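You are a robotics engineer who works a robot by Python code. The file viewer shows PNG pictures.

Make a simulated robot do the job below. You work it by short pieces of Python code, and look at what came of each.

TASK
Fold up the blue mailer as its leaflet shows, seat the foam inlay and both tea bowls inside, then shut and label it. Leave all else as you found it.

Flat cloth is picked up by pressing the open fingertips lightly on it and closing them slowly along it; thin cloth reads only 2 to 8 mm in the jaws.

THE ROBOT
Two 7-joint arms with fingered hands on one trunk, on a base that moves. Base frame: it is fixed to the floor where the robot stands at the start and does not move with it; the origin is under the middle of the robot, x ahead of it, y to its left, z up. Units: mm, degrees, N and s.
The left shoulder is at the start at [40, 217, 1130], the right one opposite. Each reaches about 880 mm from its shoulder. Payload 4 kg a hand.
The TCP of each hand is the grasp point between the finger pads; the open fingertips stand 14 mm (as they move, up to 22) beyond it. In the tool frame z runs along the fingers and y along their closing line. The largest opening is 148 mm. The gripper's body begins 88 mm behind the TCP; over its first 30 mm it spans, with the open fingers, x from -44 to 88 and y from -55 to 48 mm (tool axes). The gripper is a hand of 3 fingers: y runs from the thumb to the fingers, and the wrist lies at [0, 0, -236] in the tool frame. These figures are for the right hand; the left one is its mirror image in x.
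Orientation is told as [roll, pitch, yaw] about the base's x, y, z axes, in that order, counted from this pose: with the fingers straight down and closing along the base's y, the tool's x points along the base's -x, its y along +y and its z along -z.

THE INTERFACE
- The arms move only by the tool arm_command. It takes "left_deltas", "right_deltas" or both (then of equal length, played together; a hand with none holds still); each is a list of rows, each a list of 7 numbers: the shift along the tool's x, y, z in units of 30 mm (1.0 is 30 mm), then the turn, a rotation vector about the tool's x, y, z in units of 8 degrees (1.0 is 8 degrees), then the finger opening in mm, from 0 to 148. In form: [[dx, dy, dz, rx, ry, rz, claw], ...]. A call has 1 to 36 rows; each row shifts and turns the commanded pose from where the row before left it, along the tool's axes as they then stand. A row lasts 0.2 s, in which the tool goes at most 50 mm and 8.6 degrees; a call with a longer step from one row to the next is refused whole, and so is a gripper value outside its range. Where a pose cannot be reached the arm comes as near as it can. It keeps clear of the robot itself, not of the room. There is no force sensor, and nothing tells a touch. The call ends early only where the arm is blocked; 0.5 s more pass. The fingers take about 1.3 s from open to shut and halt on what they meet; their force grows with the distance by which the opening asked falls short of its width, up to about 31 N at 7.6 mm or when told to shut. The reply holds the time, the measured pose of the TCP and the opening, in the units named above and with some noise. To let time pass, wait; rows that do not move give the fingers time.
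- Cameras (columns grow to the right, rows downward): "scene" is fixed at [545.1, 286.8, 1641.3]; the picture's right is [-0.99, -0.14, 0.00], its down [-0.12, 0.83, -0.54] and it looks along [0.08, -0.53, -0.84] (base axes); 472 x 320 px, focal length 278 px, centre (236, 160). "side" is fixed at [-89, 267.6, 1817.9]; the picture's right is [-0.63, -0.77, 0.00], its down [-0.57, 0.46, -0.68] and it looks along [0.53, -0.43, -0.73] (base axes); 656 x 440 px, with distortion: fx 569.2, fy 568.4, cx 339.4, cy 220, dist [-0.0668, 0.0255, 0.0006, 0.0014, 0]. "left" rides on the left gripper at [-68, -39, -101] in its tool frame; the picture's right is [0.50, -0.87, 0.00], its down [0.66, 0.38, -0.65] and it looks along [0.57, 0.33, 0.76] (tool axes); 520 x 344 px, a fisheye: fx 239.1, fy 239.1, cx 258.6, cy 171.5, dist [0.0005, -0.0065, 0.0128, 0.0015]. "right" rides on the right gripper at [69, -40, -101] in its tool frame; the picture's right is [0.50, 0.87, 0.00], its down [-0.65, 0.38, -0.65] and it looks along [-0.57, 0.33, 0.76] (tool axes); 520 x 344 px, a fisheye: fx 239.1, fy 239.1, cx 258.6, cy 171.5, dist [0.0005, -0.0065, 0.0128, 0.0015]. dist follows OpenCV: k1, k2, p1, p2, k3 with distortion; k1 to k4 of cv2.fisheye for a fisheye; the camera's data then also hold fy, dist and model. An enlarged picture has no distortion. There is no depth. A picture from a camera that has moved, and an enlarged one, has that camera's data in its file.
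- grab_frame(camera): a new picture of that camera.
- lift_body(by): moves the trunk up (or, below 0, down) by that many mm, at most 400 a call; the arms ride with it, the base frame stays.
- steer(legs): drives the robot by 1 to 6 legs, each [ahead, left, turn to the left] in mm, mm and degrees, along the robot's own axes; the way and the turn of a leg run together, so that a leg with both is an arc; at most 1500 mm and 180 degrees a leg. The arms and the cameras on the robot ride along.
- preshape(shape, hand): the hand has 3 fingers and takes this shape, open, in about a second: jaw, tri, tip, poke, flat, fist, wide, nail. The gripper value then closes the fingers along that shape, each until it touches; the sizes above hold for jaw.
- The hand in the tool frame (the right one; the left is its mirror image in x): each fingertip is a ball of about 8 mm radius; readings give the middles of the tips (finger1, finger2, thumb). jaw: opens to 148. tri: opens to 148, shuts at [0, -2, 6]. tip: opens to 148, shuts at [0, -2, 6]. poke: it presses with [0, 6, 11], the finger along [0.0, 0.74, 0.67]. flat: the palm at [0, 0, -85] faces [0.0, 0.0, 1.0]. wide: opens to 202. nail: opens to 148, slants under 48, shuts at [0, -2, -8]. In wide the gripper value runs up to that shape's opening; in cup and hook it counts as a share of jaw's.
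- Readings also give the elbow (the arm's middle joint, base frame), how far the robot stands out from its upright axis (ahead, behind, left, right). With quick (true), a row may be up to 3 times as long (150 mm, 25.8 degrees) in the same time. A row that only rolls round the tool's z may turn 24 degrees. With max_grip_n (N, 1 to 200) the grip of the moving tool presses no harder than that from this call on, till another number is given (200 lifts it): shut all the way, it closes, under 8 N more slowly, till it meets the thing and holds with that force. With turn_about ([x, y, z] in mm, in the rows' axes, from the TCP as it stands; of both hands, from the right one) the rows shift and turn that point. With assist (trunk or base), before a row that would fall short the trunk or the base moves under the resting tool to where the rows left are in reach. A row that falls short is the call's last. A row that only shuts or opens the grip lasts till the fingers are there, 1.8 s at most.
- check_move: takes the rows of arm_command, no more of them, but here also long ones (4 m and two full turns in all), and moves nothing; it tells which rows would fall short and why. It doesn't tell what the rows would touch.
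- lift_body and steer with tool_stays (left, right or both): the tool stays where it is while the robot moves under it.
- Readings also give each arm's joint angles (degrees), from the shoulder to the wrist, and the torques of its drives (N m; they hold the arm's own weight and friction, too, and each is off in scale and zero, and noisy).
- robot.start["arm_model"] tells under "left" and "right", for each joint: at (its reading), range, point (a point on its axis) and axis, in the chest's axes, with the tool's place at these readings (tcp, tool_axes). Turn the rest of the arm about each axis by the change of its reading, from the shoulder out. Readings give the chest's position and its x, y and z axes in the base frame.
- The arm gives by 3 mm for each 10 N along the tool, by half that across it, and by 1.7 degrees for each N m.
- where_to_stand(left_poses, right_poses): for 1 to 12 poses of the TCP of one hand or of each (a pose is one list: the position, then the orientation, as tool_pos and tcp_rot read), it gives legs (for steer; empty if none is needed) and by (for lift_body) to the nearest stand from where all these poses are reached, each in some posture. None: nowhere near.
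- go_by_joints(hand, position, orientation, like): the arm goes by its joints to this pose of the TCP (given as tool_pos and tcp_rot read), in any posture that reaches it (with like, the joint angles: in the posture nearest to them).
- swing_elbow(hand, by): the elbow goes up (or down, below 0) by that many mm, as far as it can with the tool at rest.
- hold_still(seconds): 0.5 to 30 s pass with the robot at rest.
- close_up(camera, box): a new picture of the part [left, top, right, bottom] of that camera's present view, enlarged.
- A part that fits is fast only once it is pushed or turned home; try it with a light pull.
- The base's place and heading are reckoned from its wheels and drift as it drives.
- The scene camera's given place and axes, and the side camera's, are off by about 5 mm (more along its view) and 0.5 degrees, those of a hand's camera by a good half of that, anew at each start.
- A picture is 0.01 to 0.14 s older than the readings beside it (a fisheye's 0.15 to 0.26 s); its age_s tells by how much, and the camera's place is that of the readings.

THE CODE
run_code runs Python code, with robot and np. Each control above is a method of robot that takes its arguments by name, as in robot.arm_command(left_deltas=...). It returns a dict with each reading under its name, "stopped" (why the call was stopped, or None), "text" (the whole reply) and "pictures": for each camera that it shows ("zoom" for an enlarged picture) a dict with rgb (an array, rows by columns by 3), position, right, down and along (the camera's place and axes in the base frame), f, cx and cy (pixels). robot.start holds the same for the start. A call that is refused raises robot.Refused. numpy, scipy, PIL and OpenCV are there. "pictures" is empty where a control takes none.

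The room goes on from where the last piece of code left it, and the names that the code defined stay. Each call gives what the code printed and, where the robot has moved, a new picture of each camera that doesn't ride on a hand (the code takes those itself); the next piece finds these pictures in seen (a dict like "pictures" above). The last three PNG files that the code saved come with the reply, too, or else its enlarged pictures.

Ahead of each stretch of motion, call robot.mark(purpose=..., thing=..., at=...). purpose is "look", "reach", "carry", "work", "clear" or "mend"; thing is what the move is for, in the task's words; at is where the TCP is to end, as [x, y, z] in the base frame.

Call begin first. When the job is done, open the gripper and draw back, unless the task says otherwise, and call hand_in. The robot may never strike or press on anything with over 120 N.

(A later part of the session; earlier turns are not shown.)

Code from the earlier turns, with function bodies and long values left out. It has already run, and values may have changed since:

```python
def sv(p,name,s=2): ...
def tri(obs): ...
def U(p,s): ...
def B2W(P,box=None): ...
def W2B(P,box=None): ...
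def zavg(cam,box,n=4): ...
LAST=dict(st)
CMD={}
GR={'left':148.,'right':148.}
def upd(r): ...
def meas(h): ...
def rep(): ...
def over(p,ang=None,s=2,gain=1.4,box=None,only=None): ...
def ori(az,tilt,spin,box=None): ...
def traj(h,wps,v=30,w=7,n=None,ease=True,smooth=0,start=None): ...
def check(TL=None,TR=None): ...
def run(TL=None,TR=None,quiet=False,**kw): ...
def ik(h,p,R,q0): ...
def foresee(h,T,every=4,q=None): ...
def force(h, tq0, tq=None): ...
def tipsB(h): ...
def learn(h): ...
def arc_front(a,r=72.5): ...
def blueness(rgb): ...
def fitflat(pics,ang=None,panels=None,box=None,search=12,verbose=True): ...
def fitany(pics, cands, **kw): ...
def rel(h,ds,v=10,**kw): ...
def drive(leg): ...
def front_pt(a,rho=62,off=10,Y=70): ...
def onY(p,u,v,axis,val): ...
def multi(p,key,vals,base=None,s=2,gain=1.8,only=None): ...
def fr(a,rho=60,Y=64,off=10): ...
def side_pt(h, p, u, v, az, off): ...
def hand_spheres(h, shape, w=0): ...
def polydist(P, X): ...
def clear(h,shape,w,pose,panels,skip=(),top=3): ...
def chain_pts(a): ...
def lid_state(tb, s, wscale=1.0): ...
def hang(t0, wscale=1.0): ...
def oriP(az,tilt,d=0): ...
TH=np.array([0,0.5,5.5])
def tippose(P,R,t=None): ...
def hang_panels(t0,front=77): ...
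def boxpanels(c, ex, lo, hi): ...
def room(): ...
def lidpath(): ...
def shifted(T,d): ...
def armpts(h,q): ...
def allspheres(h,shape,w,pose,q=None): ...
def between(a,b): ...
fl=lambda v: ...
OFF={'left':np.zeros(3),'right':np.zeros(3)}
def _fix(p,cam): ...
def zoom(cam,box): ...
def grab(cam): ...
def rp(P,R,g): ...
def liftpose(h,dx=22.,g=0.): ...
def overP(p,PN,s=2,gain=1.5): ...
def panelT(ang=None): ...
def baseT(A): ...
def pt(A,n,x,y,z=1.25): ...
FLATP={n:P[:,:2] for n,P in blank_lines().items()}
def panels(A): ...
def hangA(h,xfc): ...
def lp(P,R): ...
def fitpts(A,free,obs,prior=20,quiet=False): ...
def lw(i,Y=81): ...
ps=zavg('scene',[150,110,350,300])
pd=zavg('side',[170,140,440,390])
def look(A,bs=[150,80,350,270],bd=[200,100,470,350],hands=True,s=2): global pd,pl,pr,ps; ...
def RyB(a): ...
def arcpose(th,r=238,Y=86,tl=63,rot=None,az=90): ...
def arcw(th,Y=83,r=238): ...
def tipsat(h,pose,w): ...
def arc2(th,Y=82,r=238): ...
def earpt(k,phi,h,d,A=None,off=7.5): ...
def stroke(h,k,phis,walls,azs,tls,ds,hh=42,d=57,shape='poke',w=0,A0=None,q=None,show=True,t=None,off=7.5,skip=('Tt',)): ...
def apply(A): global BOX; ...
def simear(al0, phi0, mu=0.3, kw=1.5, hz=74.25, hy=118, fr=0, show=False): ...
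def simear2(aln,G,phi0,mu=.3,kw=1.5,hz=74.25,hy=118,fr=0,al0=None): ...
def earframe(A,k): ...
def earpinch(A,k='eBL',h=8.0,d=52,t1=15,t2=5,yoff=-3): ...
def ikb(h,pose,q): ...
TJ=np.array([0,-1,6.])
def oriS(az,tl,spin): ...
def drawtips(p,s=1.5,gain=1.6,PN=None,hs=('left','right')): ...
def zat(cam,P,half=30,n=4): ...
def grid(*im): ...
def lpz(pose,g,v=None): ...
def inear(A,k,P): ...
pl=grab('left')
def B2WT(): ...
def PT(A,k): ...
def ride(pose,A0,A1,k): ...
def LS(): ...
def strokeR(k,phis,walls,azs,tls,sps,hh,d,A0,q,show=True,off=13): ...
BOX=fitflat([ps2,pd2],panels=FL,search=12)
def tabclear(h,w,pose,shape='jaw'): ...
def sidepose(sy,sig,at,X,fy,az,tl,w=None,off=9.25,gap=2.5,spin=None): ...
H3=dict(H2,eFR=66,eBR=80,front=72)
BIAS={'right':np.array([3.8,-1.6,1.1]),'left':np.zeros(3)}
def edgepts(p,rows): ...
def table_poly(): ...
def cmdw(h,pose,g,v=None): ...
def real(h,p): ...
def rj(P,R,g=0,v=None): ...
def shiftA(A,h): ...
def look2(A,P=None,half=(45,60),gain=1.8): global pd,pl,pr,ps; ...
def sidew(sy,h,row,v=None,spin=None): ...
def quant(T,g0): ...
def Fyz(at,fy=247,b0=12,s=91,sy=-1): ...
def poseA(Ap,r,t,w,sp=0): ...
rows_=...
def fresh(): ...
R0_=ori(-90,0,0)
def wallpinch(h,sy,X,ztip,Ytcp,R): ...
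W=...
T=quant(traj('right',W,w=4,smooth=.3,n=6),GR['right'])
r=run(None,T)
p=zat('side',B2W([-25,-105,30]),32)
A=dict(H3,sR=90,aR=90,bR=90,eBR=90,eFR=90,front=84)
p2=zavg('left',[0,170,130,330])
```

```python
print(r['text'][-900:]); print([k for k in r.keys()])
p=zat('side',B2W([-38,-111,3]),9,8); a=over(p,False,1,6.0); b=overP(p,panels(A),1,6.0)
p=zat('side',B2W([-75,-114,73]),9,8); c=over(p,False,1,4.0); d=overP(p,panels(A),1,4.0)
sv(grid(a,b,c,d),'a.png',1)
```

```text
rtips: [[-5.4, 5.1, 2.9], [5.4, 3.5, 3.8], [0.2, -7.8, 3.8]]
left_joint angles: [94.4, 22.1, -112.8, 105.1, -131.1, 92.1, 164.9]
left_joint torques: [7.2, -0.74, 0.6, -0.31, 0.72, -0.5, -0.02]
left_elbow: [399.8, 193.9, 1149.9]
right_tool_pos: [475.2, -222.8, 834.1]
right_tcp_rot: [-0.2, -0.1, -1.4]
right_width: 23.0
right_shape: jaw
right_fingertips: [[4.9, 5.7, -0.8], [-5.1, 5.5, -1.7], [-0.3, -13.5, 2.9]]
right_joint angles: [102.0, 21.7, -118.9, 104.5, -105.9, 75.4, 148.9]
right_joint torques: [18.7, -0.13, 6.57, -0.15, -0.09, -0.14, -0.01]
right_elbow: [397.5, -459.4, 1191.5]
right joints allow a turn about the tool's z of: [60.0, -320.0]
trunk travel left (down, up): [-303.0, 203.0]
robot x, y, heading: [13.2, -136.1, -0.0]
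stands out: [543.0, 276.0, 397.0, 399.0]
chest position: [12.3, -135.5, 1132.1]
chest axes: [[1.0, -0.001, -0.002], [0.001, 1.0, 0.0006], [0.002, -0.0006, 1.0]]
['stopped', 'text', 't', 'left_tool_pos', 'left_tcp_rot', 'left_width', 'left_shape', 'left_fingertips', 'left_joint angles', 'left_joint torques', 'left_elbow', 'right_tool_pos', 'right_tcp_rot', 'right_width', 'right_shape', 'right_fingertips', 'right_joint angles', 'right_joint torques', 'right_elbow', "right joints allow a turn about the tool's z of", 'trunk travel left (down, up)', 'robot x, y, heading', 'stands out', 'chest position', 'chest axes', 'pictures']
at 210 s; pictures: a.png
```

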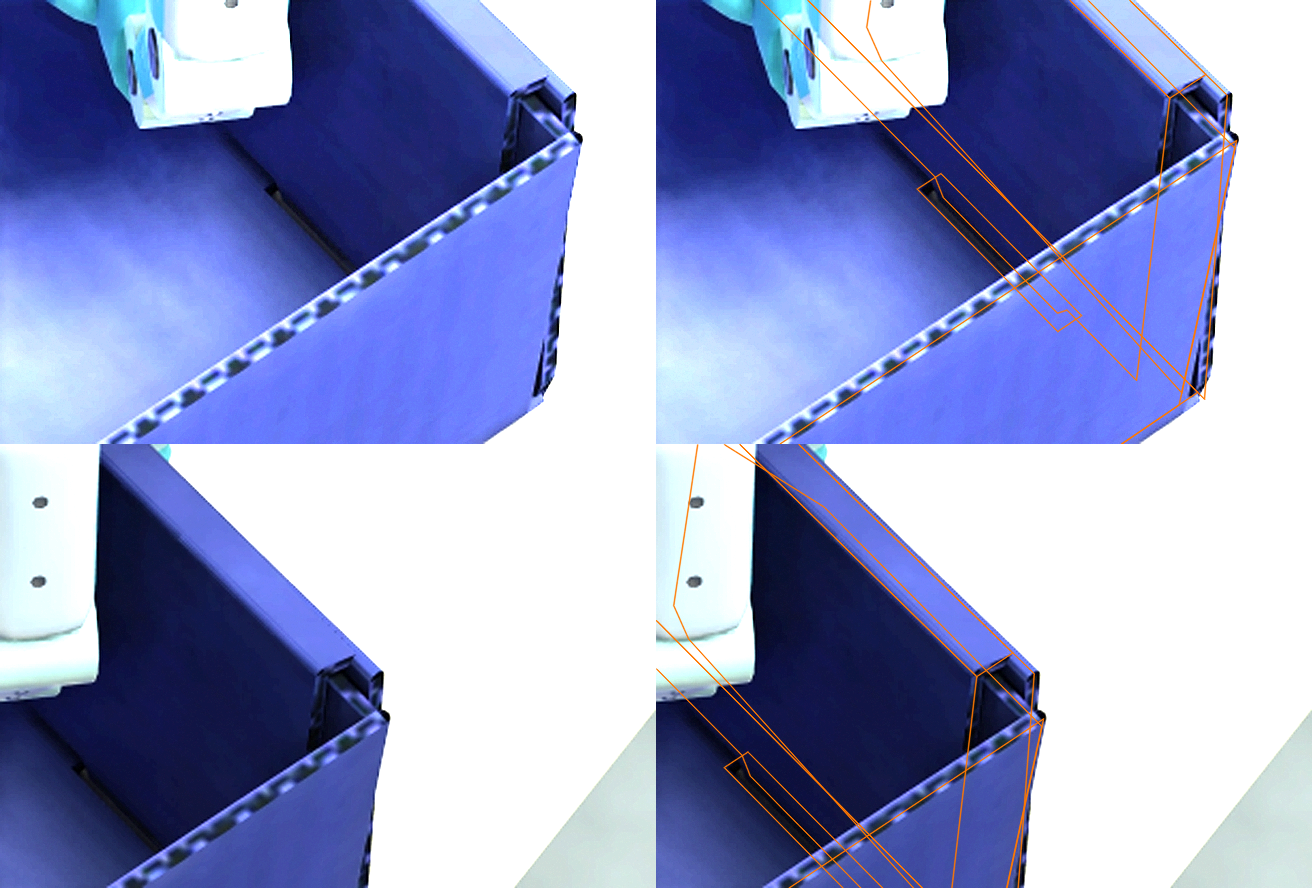

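```python
print('click' in r['text'].lower())
tq0R=list(LAST['right_joint torques'])
TR=traj('right',[(CMD['right'][0]+[0,0,-8],None,0)],n=3); TR+=[TR[-1]]
robot.mark(purpose='work',thing='mailer right inner wall',at=fl(TR[-1][0]))
r=run(None,TR); print(force('right',tq0R),tipsB('right')-BIAS['right'],'click' in r['text'].lower())
p=zat('side',B2W([-55,-111,35]),9,8); a=over(p,False,1.5,5.0); sv(a,'a.png',1)
H4=dict(H3,sR=90,aR=90,bR=90,eBR=90,eFR=90,front=84,back=85,eBL=110,eFL=77)
pl0=(meas('left')[0]+[0,0,4],CMD['left'][1])
p1=ride(pl0,H4,dict(H4,eBL=100),'eBL'); p2=ride(pl0,H4,dict(H4,eBL=84),'eBL')
W=[(pl0[0],pl0[1],0,8),(p1[0]+[0,0,6],p1[1],34,8),(p2[0]+[0,0,30],p2[1],40,16),(p2[0]+[-4,3,85],p2[1],40,24)]
TL=quant(traj('left',W,w=6,smooth=.4),0); print(len(TL),check(TL))
for p,R,g in TL: print(W2B(p).round(0),round(g),clear('left','jaw',g,(p,R),panels(dict(H4,eBL=78)),[('T',('eBL',))],3))
```

```text
False
left box [27.2 93.  14.2] err [-1.2 -1.8 14.3] [ 0.2 -0.7 -0.1] w 5.8 q [  94.   22. -113.  105. -131.   92.  165.] tq [6.66, -1.65, 0.66, -0.2, 0.98, -0.43, -0.03]
right box [   0.8 -111.1   30.9] err [ 0.3 -0.2  8.3] [-0.1 -0.1 -0.1] w 23.1 q [ 102.   22. -119.  104. -106.   75.  149.] tq [11.5, -1.51, 3.31, -0.69, -0.31, -0.92, -0.05]
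t 210.5 stopped None
[-2.1 -3.3 17.2] [[  -7.9 -103.8   30.6]
 [   2.1 -104.    31.5]
 [  -2.7 -123.    26.9]] False
11 every row is in reach
left fingertips at the last pose, as now bent (base frame): [[493.0, 5.0, 903.0], [503.0, 4.0, 904.0], [500.0, 16.0, 904.0]]
[28. 95.  3.] 0 [(-12.6, 'Bt', 'table'), (-10.0, 'Bd', 'base'), (4.5, 'Td', 'sL')]
[28. 94.  8.] 0 [(-9.2, 'Bt', 'base'), (-6.8, 'Bt', 'table'), (7.4, 'Td', 'sL')]
[27. 93. 16.] 0 [(-1.6, 'Bt', 'base'), (0.9, 'Bt', 'table'), (9.3, 'Tm', 'eFL')]
[26. 97. 21.] 14 [(0.9, 'Bt', 'base'), (3.4, 'Bt', 'table'), (7.1, 'Tt', 'sL')]
[ 24. 102.  25.] 34 [(3.0, 'Bt', 'base'), (5.5, 'Bt', 'table'), (9.8, 'Am', 'back')]
[ 24. 108.  33.] 34 [(11.4, 'Bt', 'base'), (13.9, 'Bt', 'table'), (14.0, 'Am', 'lid')]
[ 23. 113.  42.] 40 [(13.7, 'At', 'eBL'), (17.0, 'Am', 'lid'), (18.8, 'Am', 'back')]
[ 22. 118.  55.] 40 [(11.8, 'At', 'eBL'), (15.0, 'Bd', 'eFL'), (21.6, 'Am', 'lid')]
[ 21. 119.  78.] 40 [(11.7, 'At', 'eBL'), (14.6, 'Bt', 'eFL'), (25.8, 'Am', 'lid')]
[ 19. 120.  95.] 40 [(20.3, 'At', 'eBL'), (20.9, 'Bt', 'eFL'), (28.9, 'Am', 'lid')]
[ 19. 120. 104.] 40 [(26.0, 'Bt', 'eFL'), (26.5, 'At', 'eBL'), (30.3, 'Am', 'lid')]
at 211 s; pictures: scene, side, a.png
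```

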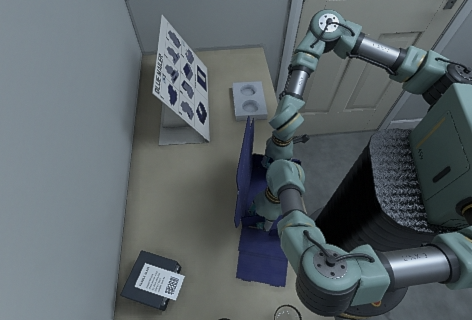

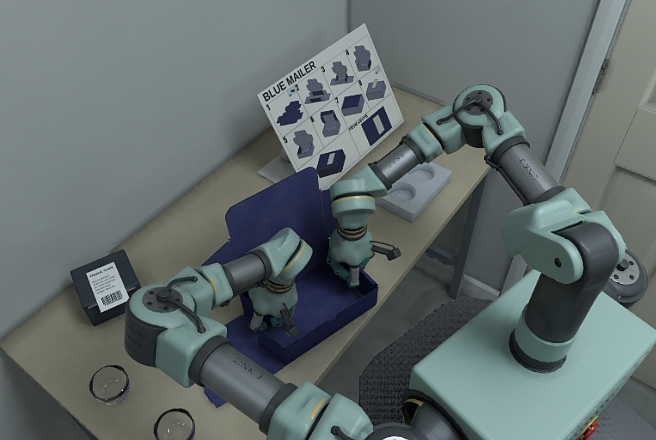

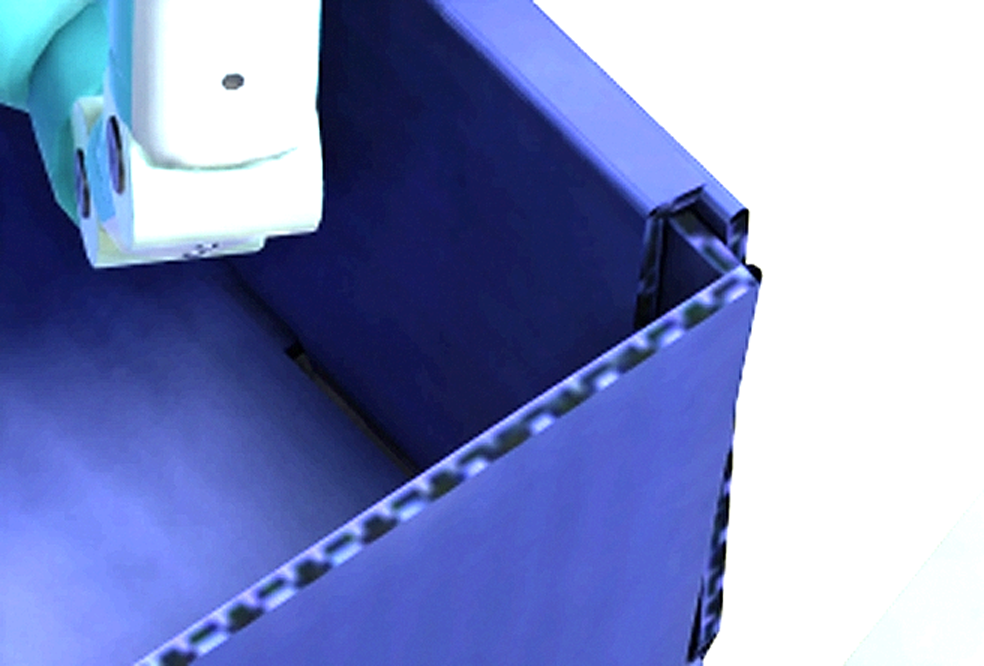

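```python
robot.mark(purpose='clear',thing='mailer back-left ear',at=fl(TL[-1][0]))
run(TL); learn('left')
H4.update(eBL=74)
look2(H4,P=[10,40,50],half=(60,85),gain=1.8)
```

```text
left box [ 19.1 120.3 106.7] err [0.3 0.  3.1] [ 0.  -0.2  0.1] w 40.0 q [ 106.   33. -111.  115. -122.   88.  138.] tq [16.66, -1.64, 6.7, -1.58, -0.16, 0.09, 0.02]
right box [   0.5 -110.    29.3] err [0.  0.9 6.7] [-0.2  0.  -0.1] w 23.1 q [ 102.   22. -119.  104. -106.   75.  149.] tq [11.99, -0.83, 3.43, -0.15, -0.5, -0.97, -0.04]
t 213.9 stopped None
at 214 s; pictures: scene, side, a.png, b.png, c.png
```

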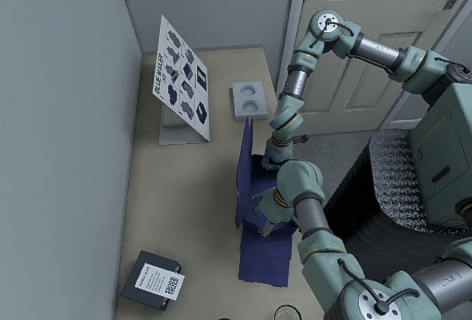

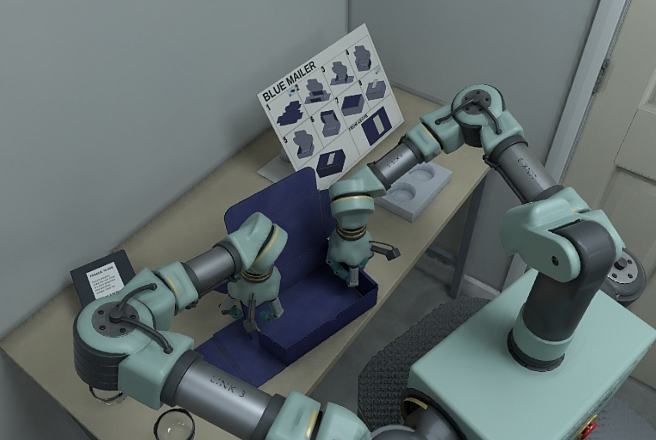

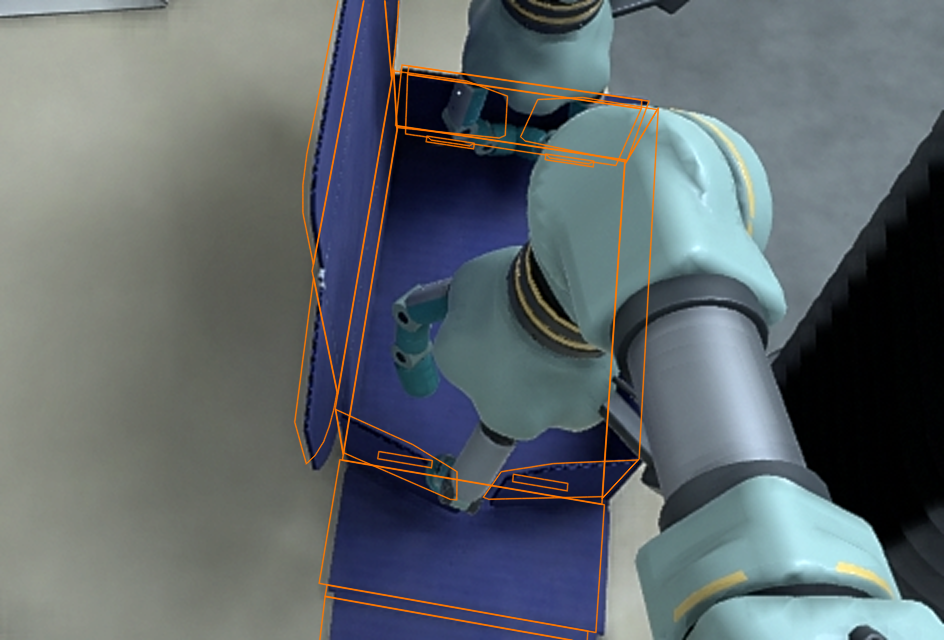

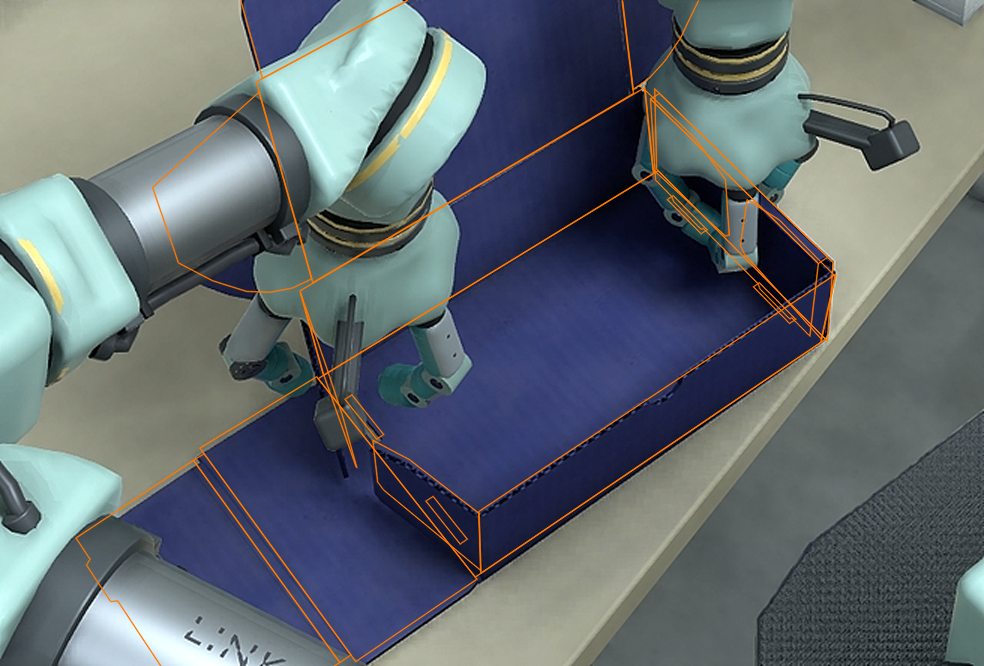

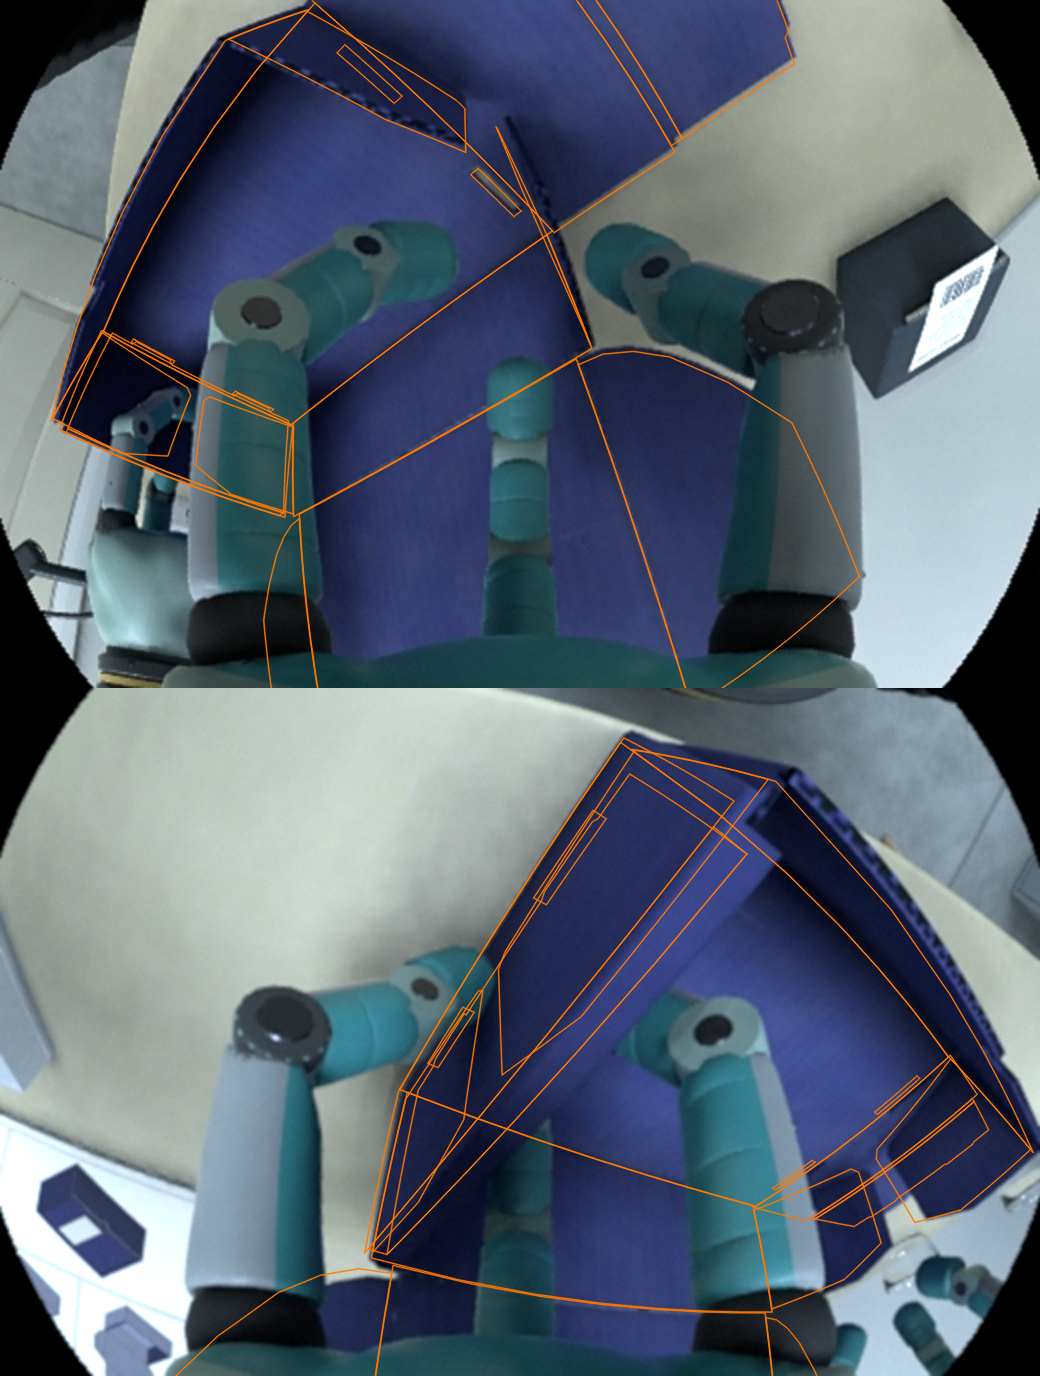

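```python
u=U(pd,1.5); us=U(ps,2); ul=U(pl,2)
ps2=zavg('scene',[190,115,350,295]); pd2=zavg('side',[170,210,450,420])
b1=fitflat([ps2,pd2],panels=('bL','sL'),search=10); b2=fitflat([pl],panels=('bL','sL'),search=10,box=b1)
obs=[(('sL',78,191,2.5),us(325,586)),(('sL',-78,191,2.5),us(605,637)),(('sL',78,191,2.5),u(197,460)),(('bL',70.5,268.5,2.5),u(72,546)),(('base',-76.5,-118,1.25),u(826,342)),(('dL',269,170.5),us(302,428))]
A=fitpts(H4,['x','y','yaw'],obs[:5])
```

```text
fit [476.07, -110.68, -0.54] 128 rms 0.6
fit [473.87, -111.91, -1.13] 37 rms 0.24
{'x': -3.0, 'y': 2.6, 'yaw': 0.5} res mm [2.2 0.7 2.6 1.2 0.9]
at 214 s; pictures: 857_zoom.png, 858_zoom.png, 859_zoom.png
```

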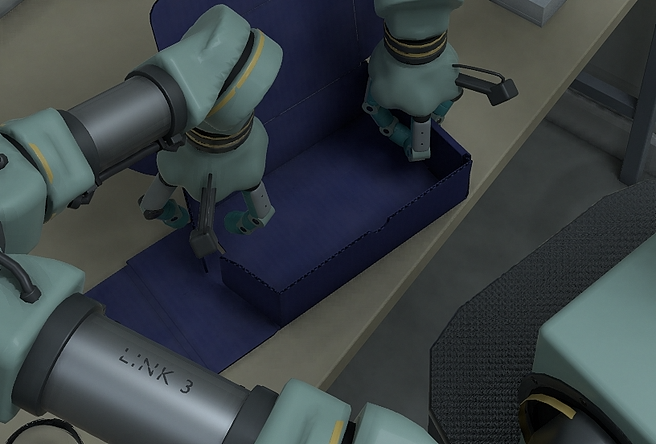

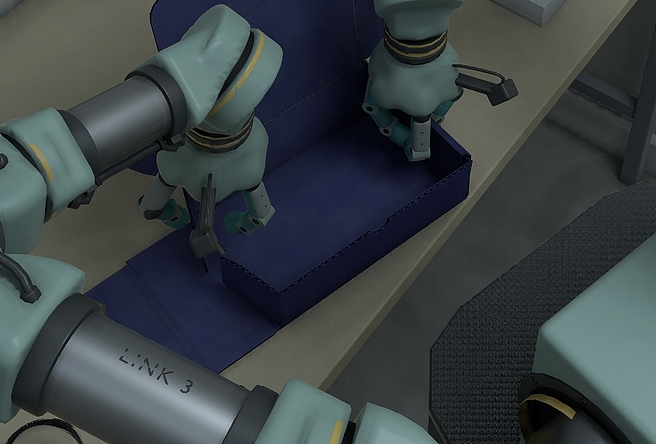

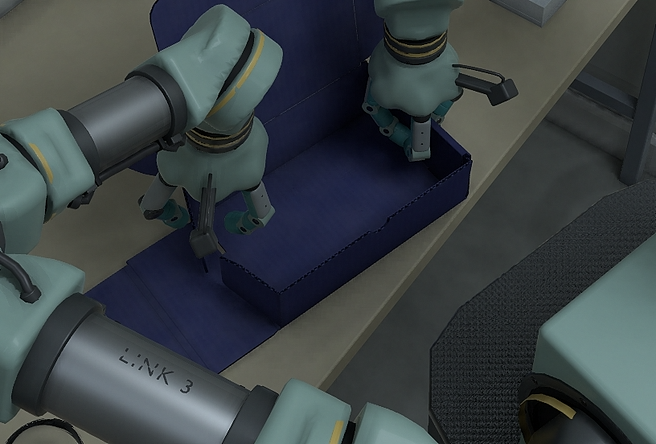

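```python
import inspect
BOX[:]=[475,-110.5,-0.8] if isinstance(BOX,list) else BOX
print(type(BOX),BOX)
H4['eBL']=70;H4['eFL']=74
RM=room()
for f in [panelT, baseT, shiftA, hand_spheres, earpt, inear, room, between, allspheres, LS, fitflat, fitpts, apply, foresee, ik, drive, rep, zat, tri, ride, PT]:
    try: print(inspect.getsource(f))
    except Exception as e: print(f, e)
print({k:np.round(v,1).tolist() for k,v in FLATP.items()})
look2(H4,P=[0,0,30],half=(75,110))
sv(grab('side')['rgb'],'d.png',1.5) if False else None
```

```text
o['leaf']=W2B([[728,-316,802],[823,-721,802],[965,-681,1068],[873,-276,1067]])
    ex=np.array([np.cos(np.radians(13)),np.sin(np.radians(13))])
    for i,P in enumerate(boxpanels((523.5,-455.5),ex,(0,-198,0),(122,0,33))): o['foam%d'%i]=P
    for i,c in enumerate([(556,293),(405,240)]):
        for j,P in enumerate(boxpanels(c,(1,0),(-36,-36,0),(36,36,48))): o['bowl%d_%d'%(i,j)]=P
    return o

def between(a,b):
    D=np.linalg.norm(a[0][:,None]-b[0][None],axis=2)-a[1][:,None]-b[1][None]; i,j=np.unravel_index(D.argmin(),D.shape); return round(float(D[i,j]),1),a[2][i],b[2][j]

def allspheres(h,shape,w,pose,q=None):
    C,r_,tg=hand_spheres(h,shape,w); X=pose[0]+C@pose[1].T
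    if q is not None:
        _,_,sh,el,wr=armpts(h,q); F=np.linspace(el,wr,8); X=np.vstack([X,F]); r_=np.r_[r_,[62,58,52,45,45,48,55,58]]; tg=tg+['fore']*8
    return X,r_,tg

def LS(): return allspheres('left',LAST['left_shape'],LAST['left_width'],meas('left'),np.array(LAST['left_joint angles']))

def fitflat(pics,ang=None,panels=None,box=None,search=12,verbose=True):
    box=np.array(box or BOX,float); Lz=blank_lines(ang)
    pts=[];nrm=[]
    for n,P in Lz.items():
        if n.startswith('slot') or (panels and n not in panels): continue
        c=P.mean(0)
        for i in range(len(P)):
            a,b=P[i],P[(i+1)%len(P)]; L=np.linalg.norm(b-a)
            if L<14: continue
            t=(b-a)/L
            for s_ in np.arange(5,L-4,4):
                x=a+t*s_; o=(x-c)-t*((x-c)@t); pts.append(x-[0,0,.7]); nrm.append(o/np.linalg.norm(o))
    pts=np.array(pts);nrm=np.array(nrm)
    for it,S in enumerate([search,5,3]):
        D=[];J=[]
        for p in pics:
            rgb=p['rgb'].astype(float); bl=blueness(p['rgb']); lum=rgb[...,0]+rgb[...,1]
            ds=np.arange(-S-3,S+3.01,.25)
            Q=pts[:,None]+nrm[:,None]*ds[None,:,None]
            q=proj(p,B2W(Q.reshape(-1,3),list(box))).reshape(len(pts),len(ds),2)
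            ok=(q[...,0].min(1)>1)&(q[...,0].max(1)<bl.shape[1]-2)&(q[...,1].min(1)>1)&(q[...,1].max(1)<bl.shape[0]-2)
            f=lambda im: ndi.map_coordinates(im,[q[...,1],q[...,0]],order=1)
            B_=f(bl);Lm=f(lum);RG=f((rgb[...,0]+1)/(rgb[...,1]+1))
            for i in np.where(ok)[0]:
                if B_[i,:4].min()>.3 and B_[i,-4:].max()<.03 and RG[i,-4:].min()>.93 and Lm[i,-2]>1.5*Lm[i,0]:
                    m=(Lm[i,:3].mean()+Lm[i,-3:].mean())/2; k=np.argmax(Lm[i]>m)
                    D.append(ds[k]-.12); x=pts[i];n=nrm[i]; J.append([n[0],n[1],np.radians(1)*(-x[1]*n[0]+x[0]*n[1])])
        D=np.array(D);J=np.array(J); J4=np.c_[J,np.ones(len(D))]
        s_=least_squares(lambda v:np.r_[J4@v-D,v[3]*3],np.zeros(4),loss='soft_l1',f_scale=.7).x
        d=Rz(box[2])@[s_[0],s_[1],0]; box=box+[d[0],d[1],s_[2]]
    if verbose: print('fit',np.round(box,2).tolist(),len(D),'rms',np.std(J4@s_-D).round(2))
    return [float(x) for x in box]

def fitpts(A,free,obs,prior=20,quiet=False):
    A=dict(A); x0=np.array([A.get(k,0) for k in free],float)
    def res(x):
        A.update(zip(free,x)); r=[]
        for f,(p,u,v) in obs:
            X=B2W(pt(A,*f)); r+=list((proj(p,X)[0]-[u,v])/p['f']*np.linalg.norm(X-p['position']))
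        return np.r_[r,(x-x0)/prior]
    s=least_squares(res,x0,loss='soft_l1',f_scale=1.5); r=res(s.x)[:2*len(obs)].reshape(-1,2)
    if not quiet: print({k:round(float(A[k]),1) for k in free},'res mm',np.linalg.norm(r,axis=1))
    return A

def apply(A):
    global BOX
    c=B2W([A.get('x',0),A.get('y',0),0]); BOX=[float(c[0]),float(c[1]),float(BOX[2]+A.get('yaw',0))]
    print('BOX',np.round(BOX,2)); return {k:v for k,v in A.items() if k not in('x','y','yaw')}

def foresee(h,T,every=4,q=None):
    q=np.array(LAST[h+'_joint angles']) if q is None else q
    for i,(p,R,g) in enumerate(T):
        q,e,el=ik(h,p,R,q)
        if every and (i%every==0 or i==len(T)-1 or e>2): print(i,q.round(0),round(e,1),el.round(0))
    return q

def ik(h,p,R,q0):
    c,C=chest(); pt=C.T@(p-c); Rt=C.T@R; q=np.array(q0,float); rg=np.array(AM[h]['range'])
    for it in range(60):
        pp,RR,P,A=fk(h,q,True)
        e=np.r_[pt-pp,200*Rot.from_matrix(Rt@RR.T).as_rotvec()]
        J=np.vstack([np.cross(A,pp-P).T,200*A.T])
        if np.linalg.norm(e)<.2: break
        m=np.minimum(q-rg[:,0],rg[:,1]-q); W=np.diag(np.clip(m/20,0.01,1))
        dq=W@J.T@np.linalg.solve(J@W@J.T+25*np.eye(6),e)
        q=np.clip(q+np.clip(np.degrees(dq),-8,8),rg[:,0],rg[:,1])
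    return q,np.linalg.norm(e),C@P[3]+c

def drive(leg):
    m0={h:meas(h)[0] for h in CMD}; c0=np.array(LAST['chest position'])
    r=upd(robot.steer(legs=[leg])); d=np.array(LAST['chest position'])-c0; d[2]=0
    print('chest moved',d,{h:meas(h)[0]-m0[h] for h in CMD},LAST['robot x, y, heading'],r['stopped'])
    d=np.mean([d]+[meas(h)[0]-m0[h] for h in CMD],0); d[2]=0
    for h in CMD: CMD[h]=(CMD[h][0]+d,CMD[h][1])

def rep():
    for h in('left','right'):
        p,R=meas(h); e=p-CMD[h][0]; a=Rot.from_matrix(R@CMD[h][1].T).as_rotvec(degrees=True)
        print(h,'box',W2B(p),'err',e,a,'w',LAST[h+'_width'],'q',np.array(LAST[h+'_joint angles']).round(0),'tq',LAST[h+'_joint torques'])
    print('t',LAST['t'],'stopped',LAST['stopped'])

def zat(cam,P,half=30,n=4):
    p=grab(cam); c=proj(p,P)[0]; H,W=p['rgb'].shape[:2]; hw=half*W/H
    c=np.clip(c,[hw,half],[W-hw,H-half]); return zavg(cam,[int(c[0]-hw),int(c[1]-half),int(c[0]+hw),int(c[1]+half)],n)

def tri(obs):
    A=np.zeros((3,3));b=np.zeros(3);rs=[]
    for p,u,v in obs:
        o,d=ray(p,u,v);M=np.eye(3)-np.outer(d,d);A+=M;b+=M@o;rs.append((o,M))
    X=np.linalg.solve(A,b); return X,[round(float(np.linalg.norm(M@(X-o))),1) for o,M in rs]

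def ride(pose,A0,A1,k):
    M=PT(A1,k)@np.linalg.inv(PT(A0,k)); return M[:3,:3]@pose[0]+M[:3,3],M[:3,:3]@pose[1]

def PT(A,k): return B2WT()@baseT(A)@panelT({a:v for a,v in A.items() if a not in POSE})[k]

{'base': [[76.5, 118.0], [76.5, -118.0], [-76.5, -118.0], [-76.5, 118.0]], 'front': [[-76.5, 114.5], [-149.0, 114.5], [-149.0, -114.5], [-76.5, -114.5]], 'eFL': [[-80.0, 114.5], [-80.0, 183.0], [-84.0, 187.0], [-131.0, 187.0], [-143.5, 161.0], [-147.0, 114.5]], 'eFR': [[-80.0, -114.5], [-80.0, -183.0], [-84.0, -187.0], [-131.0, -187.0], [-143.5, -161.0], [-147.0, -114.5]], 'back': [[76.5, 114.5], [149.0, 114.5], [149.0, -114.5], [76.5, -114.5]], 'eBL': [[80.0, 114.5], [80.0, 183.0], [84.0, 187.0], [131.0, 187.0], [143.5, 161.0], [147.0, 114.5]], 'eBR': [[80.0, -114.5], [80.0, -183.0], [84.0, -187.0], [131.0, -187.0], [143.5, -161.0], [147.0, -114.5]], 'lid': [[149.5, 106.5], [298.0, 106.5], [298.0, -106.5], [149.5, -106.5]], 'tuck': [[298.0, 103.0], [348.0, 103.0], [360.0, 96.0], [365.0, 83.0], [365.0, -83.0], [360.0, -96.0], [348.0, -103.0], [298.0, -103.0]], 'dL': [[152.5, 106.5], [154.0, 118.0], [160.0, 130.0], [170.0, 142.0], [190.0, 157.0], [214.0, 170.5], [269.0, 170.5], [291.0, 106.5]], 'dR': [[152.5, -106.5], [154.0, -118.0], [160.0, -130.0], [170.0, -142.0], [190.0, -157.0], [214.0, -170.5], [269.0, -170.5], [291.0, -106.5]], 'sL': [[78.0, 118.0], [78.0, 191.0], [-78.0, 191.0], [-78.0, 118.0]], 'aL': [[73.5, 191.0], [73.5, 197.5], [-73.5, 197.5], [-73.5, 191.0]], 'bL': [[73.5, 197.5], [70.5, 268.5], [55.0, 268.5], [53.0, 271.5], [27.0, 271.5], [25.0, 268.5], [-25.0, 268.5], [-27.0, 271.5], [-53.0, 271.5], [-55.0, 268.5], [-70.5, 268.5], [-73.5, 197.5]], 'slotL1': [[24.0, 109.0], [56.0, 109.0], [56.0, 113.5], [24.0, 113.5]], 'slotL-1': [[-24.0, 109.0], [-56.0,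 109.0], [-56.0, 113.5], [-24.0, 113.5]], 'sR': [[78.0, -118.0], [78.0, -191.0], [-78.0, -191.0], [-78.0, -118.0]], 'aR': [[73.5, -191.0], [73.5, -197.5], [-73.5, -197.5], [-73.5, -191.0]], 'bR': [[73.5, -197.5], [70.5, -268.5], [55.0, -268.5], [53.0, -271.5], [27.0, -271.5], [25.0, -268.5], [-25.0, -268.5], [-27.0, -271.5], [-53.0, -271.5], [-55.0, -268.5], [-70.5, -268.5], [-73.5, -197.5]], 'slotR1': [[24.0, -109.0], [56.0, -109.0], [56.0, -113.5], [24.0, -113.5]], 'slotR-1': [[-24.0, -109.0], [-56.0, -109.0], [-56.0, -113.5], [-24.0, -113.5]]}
at 214 s; pictures: a.png, b.png, c.png
```

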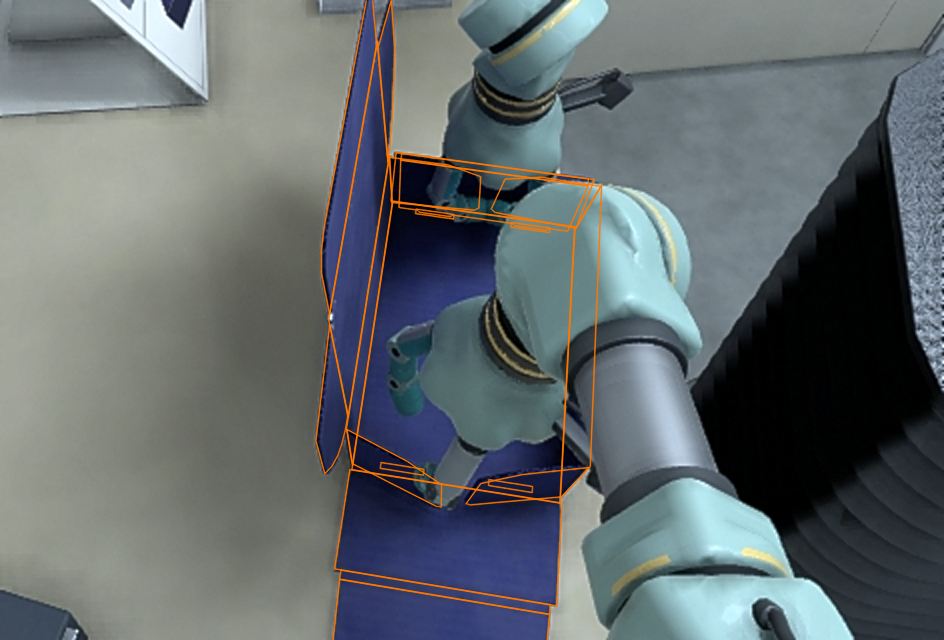

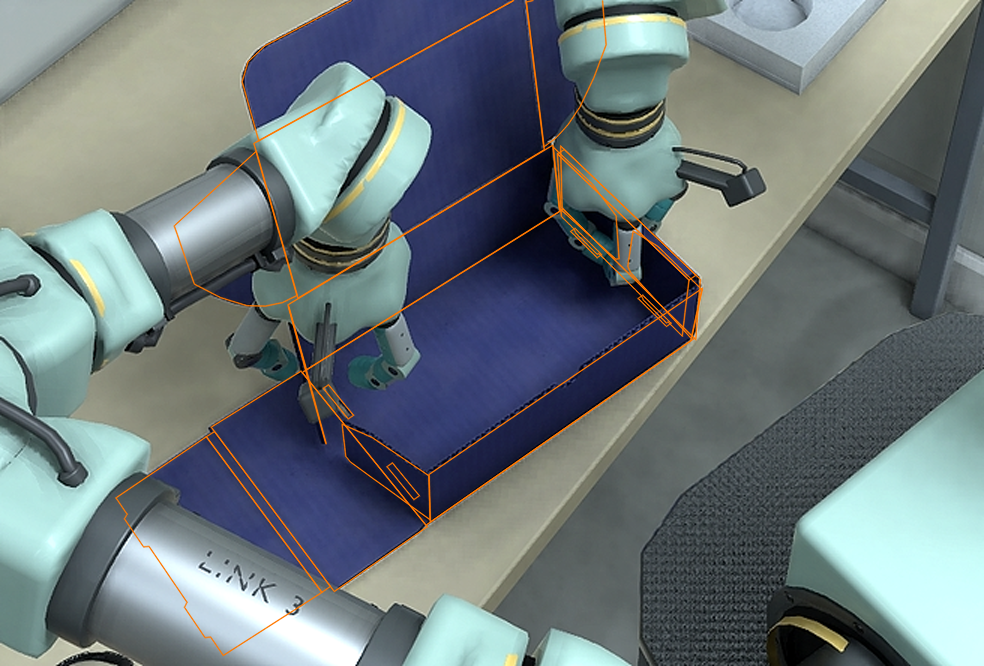

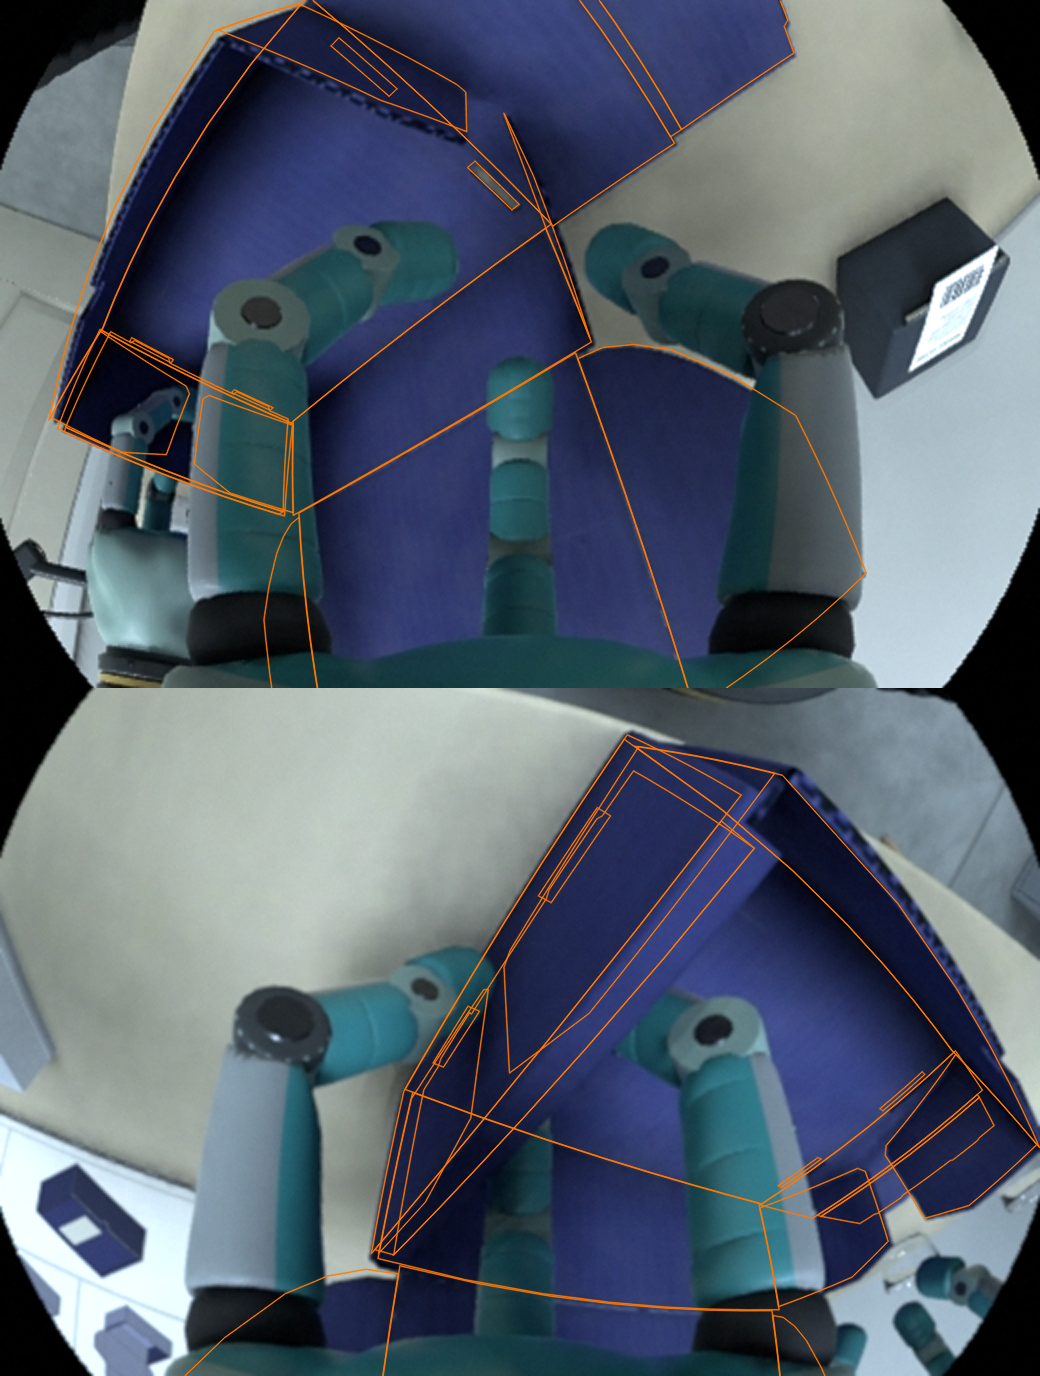

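```python
print(LAST.keys())
print(TH,TJ)
print(tipsB('left') if 'tipsB' in globals() else '')
```

```text
dict_keys(['stopped', 'text', 't', 'left_tool_pos', 'left_tcp_rot', 'left_width', 'left_shape', 'left_fingertips', 'left_joint angles', 'left_joint torques', 'left_elbow', 'right_tool_pos', 'right_tcp_rot', 'right_width', 'right_shape', 'right_fingertips', 'right_joint angles', 'right_joint torques', 'right_elbow', 'trunk travel left (down, up)', 'robot x, y, heading', 'stands out', 'chest position', 'chest axes', 'pictures', 'arm_model', "left joints allow a turn about the tool's z of", "right joints allow a turn about the tool's z of", 'taken'])
[0.  0.5 5.5] [ 0. -1.  6.]
[[ -1.  109.7  95.1]
 [ 45.8 101.8 104.7]
 [ 28.9 146.2 102.4]]
at 214 s; pictures: none, as the robot has not moved
```

```python
def earangle(k,h,w,pose,A,lo=60,hi=170,extra=1.0):
    C,r_,tg=hand_spheres(h,'jaw',w); X=W2B(pose[0]+C@pose[1].T)
    best=None
    for a in np.arange(hi,lo,-1.):
        P=panels(dict(A,**{k:a}))[k]; d=polydist(P,X)-r_-1.25-extra
        if d.min()<0: 
            i=d.argmin(); return a+1,tg[i],inear(dict(A,**{k:a}),k,X[i:i+1])[0].round(0)
R180=ori(0,0,180)
for w in (80,88,96):
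  for X0 in (0,):
    for Y in (140,120,110,100,95,90):
        pose=(B2W([X0,Y,61]),R180)
        print(w,Y,earangle('eFL','left',w,pose,H4),earangle('eBL','left',w,pose,H4))
```

```text
80 140 (np.float64(108.0), 'Bd', array([72., 37., 10.])) (np.float64(108.0), 'Ad', array([65., 36., 11.]))
80 120 (np.float64(133.0), 'Bd', array([65., 42., 11.])) (np.float64(134.0), 'Ad', array([65., 41., 11.]))
80 110 (np.float64(141.0), 'Bd', array([65., 48., 11.])) (np.float64(142.0), 'Ad', array([65., 47., 10.]))
80 100 (np.float64(148.0), 'Bd', array([65., 55., 11.])) (np.float64(149.0), 'Ad', array([65., 54., 11.]))
80 95 (np.float64(150.0), 'Bd', array([65., 59., 10.])) (np.float64(151.0), 'Ad', array([65., 58., 10.]))
80 90 (np.float64(152.0), 'Bd', array([57., 62., 11.])) (np.float64(153.0), 'Ad', array([58., 62., 11.]))
88 140 (np.float64(112.0), 'Bd', array([65., 34., 11.])) (np.float64(112.0), 'Ad', array([66., 33., 11.]))
88 120 (np.float64(137.0), 'Bd', array([65., 41., 11.])) (np.float64(138.0), 'Ad', array([66., 40., 11.]))
88 110 (np.float64(146.0), 'Bd', array([65., 47., 11.])) (np.float64(147.0), 'Ad', array([66., 46., 11.]))
88 100 (np.float64(151.0), 'Bd', array([65., 54., 10.])) (np.float64(152.0), 'Ad', array([66., 54., 10.]))
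88 95 (np.float64(153.0), 'Bd', array([65., 58., 10.])) (np.float64(154.0), 'Ad', array([66., 58., 10.]))
88 90 (np.float64(155.0), 'Bd', array([58., 62., 10.])) (np.float64(156.0), 'Ad', array([58., 61., 11.]))
96 140 (np.float64(116.0), 'Bd', array([65., 32., 11.])) (np.float64(117.0), 'Ad', array([66., 30., 11.]))
96 120 (np.float64(142.0), 'Bd', array([65., 39., 11.])) (np.float64(143.0), 'Ad', array([66., 38., 11.]))
96 110 (np.float64(150.0), 'Bd', array([65., 46., 11.])) (np.float64(151.0), 'Ad', array([66., 45., 11.]))
96 100 (np.float64(155.0), 'Bd', array([65., 54., 11.])) (np.float64(156.0), 'Ad', array([66., 53., 11.]))
96 95 (np.float64(157.0), 'Bd', array([58., 57., 11.])) (np.float64(158.0), 'Ad', array([58., 57., 11.]))
96 90 (np.float64(159.0), 'Bd', array([58., 62., 11.])) (np.float64(160.0), 'Ad', array([58., 61., 11.]))
at 214 s; pictures: none, as the robot has not moved
```

```python
c=lambda P,R,g,v=None: cmdw('left',(B2W(P),R),g,v)
OFF['left']=np.array([.3,0,2.])
W1=[c([5,165,104],R180,80,30),c([0,177,85],R180,88,25),c([0,176,61],R180,88,20),c([0,140,61],R180,88,16),c([0,100,61],R180,88,12)]
T1=traj('left',W1,smooth=.6)
T1=quant(T1,GR['left'])
PN=panels(H4)
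for i,(p,R,g) in enumerate(T1):
    print(i,W2B(p).round(0),round(g),clear('left','jaw',g,(real('left',p),R),PN))
print(check(T1)); q=foresee('left',T1)
```

```text
0 [ 20. 126. 103.] 46 [(25.7, 'Am', 'lid'), (26.8, 'Bt', 'eFL'), (27.8, 'At', 'eBL')]
1 [ 14. 141. 103.] 59 [(18.9, 'Bt', 'eFL'), (21.7, 'At', 'eBL'), (23.8, 'Am', 'dL')]
2 [  6. 161. 100.] 77 [(16.3, 'Bt', 'eFL'), (17.5, 'At', 'eBL'), (21.3, 'Am', 'dL')]
3 [  1. 174.  85.] 88 [(12.1, 'At', 'eBL'), (13.7, 'Bt', 'eFL'), (21.0, 'Am', 'dL')]
4 [ -0. 176.  67.] 88 [(9.8, 'Ad', 'eBL'), (12.6, 'Bd', 'eFL'), (20.2, 'Am', 'dL')]
5 [ -0. 166.  59.] 88 [(0.4, 'Ad', 'eBL'), (2.9, 'Bd', 'eFL'), (19.4, 'Am', 'dL')]
6 [ -0. 150.  59.] 88 [(-9.1, 'Bd', 'eFL'), (-6.8, 'Ad', 'eBL'), (19.4, 'Am', 'dL')]
7 [ -0. 136.  59.] 88 [(4.5, 'Bd', 'eFL'), (6.5, 'Ad', 'eBL'), (19.4, 'Am', 'lid')]
8 [ -0. 124.  59.] 88 [(15.9, 'Bd', 'eFL'), (17.6, 'Ad', 'eBL'), (19.4, 'Am', 'lid')]
9 [ -0. 113.  59.] 88 [(19.3, 'Tt', 'eBL'), (19.4, 'Am', 'lid'), (23.2, 'Am', 'back')]
10 [ -0. 104.  59.] 88 [(11.8, 'Tt', 'eBL'), (15.5, 'Tt', 'eFL'), (19.4, 'Am', 'lid')]
11 [ -0. 100.  59.] 88 [(8.8, 'Tt', 'eBL'), (12.0, 'Tt', 'eFL'), (19.4, 'Am', 'lid')]
every row is in reach
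left fingertips at the last pose, as now bent (base frame): [[451.0, -24.0, 856.0], [499.0, -25.0, 856.0], [475.0, 18.0, 856.0]]
0 [ 105.   33. -111.  113. -119.   88.  136.] 0.0 [ 362.  261. 1210.]
4 [ 101.   40. -112.  109. -112.   87.  130.] 0.0 [ 344.  298. 1181.]
8 [  99.   33. -110.  107. -113.   87.  137.] 0.2 [ 369.  260. 1175.]
11 [  99.   29. -109.  106. -112.   87.  139.] 0.0 [ 379.  240. 1174.]
at 214 s; pictures: scene, side
```

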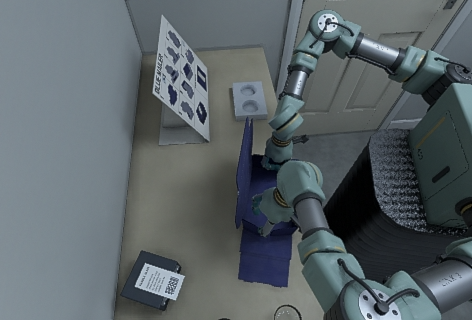

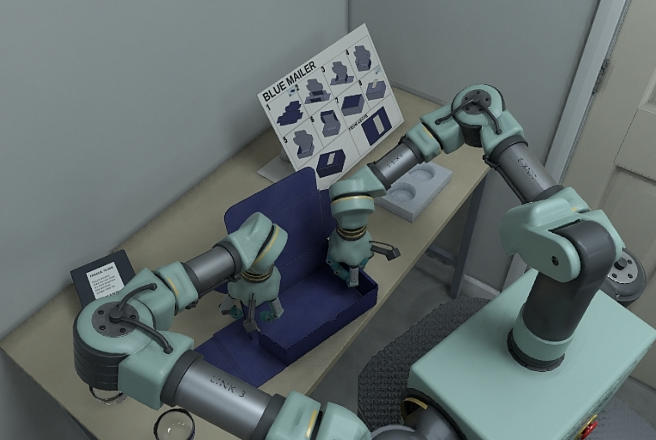

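```python
robot.mark(purpose='work',thing="the mailer's two left ears",at=fl(T1[-1][0]))
r=run(TL=T1)
A=dict(H4,eFL=151,eBL=152)
look2(A,P=[0,100,40],half=(50,70))
```

```text
left box [-3.5 99.9 59.7] err [-3.2 -0.1  0.7] [-0.1 -0.1 -0.2] w 88.5 q [ 100.   30. -110.  108. -112.   87.  140.] tq [16.91, -1.62, 6.76, -0.38, 0.09, 0.15, 0.02]
right box [   2.  -111.1   29.3] err [0.1 0.9 6.7] [-0.2 -0.1 -0.1] w 23.1 q [ 102.   22. -119.  105. -106.   76.  149.] tq [12.09, -0.52, 3.27, -0.57, -0.47, -0.95, 0.01]
t 216.7 stopped None
at 217 s; pictures: scene, side, a.png, b.png, c.png
```

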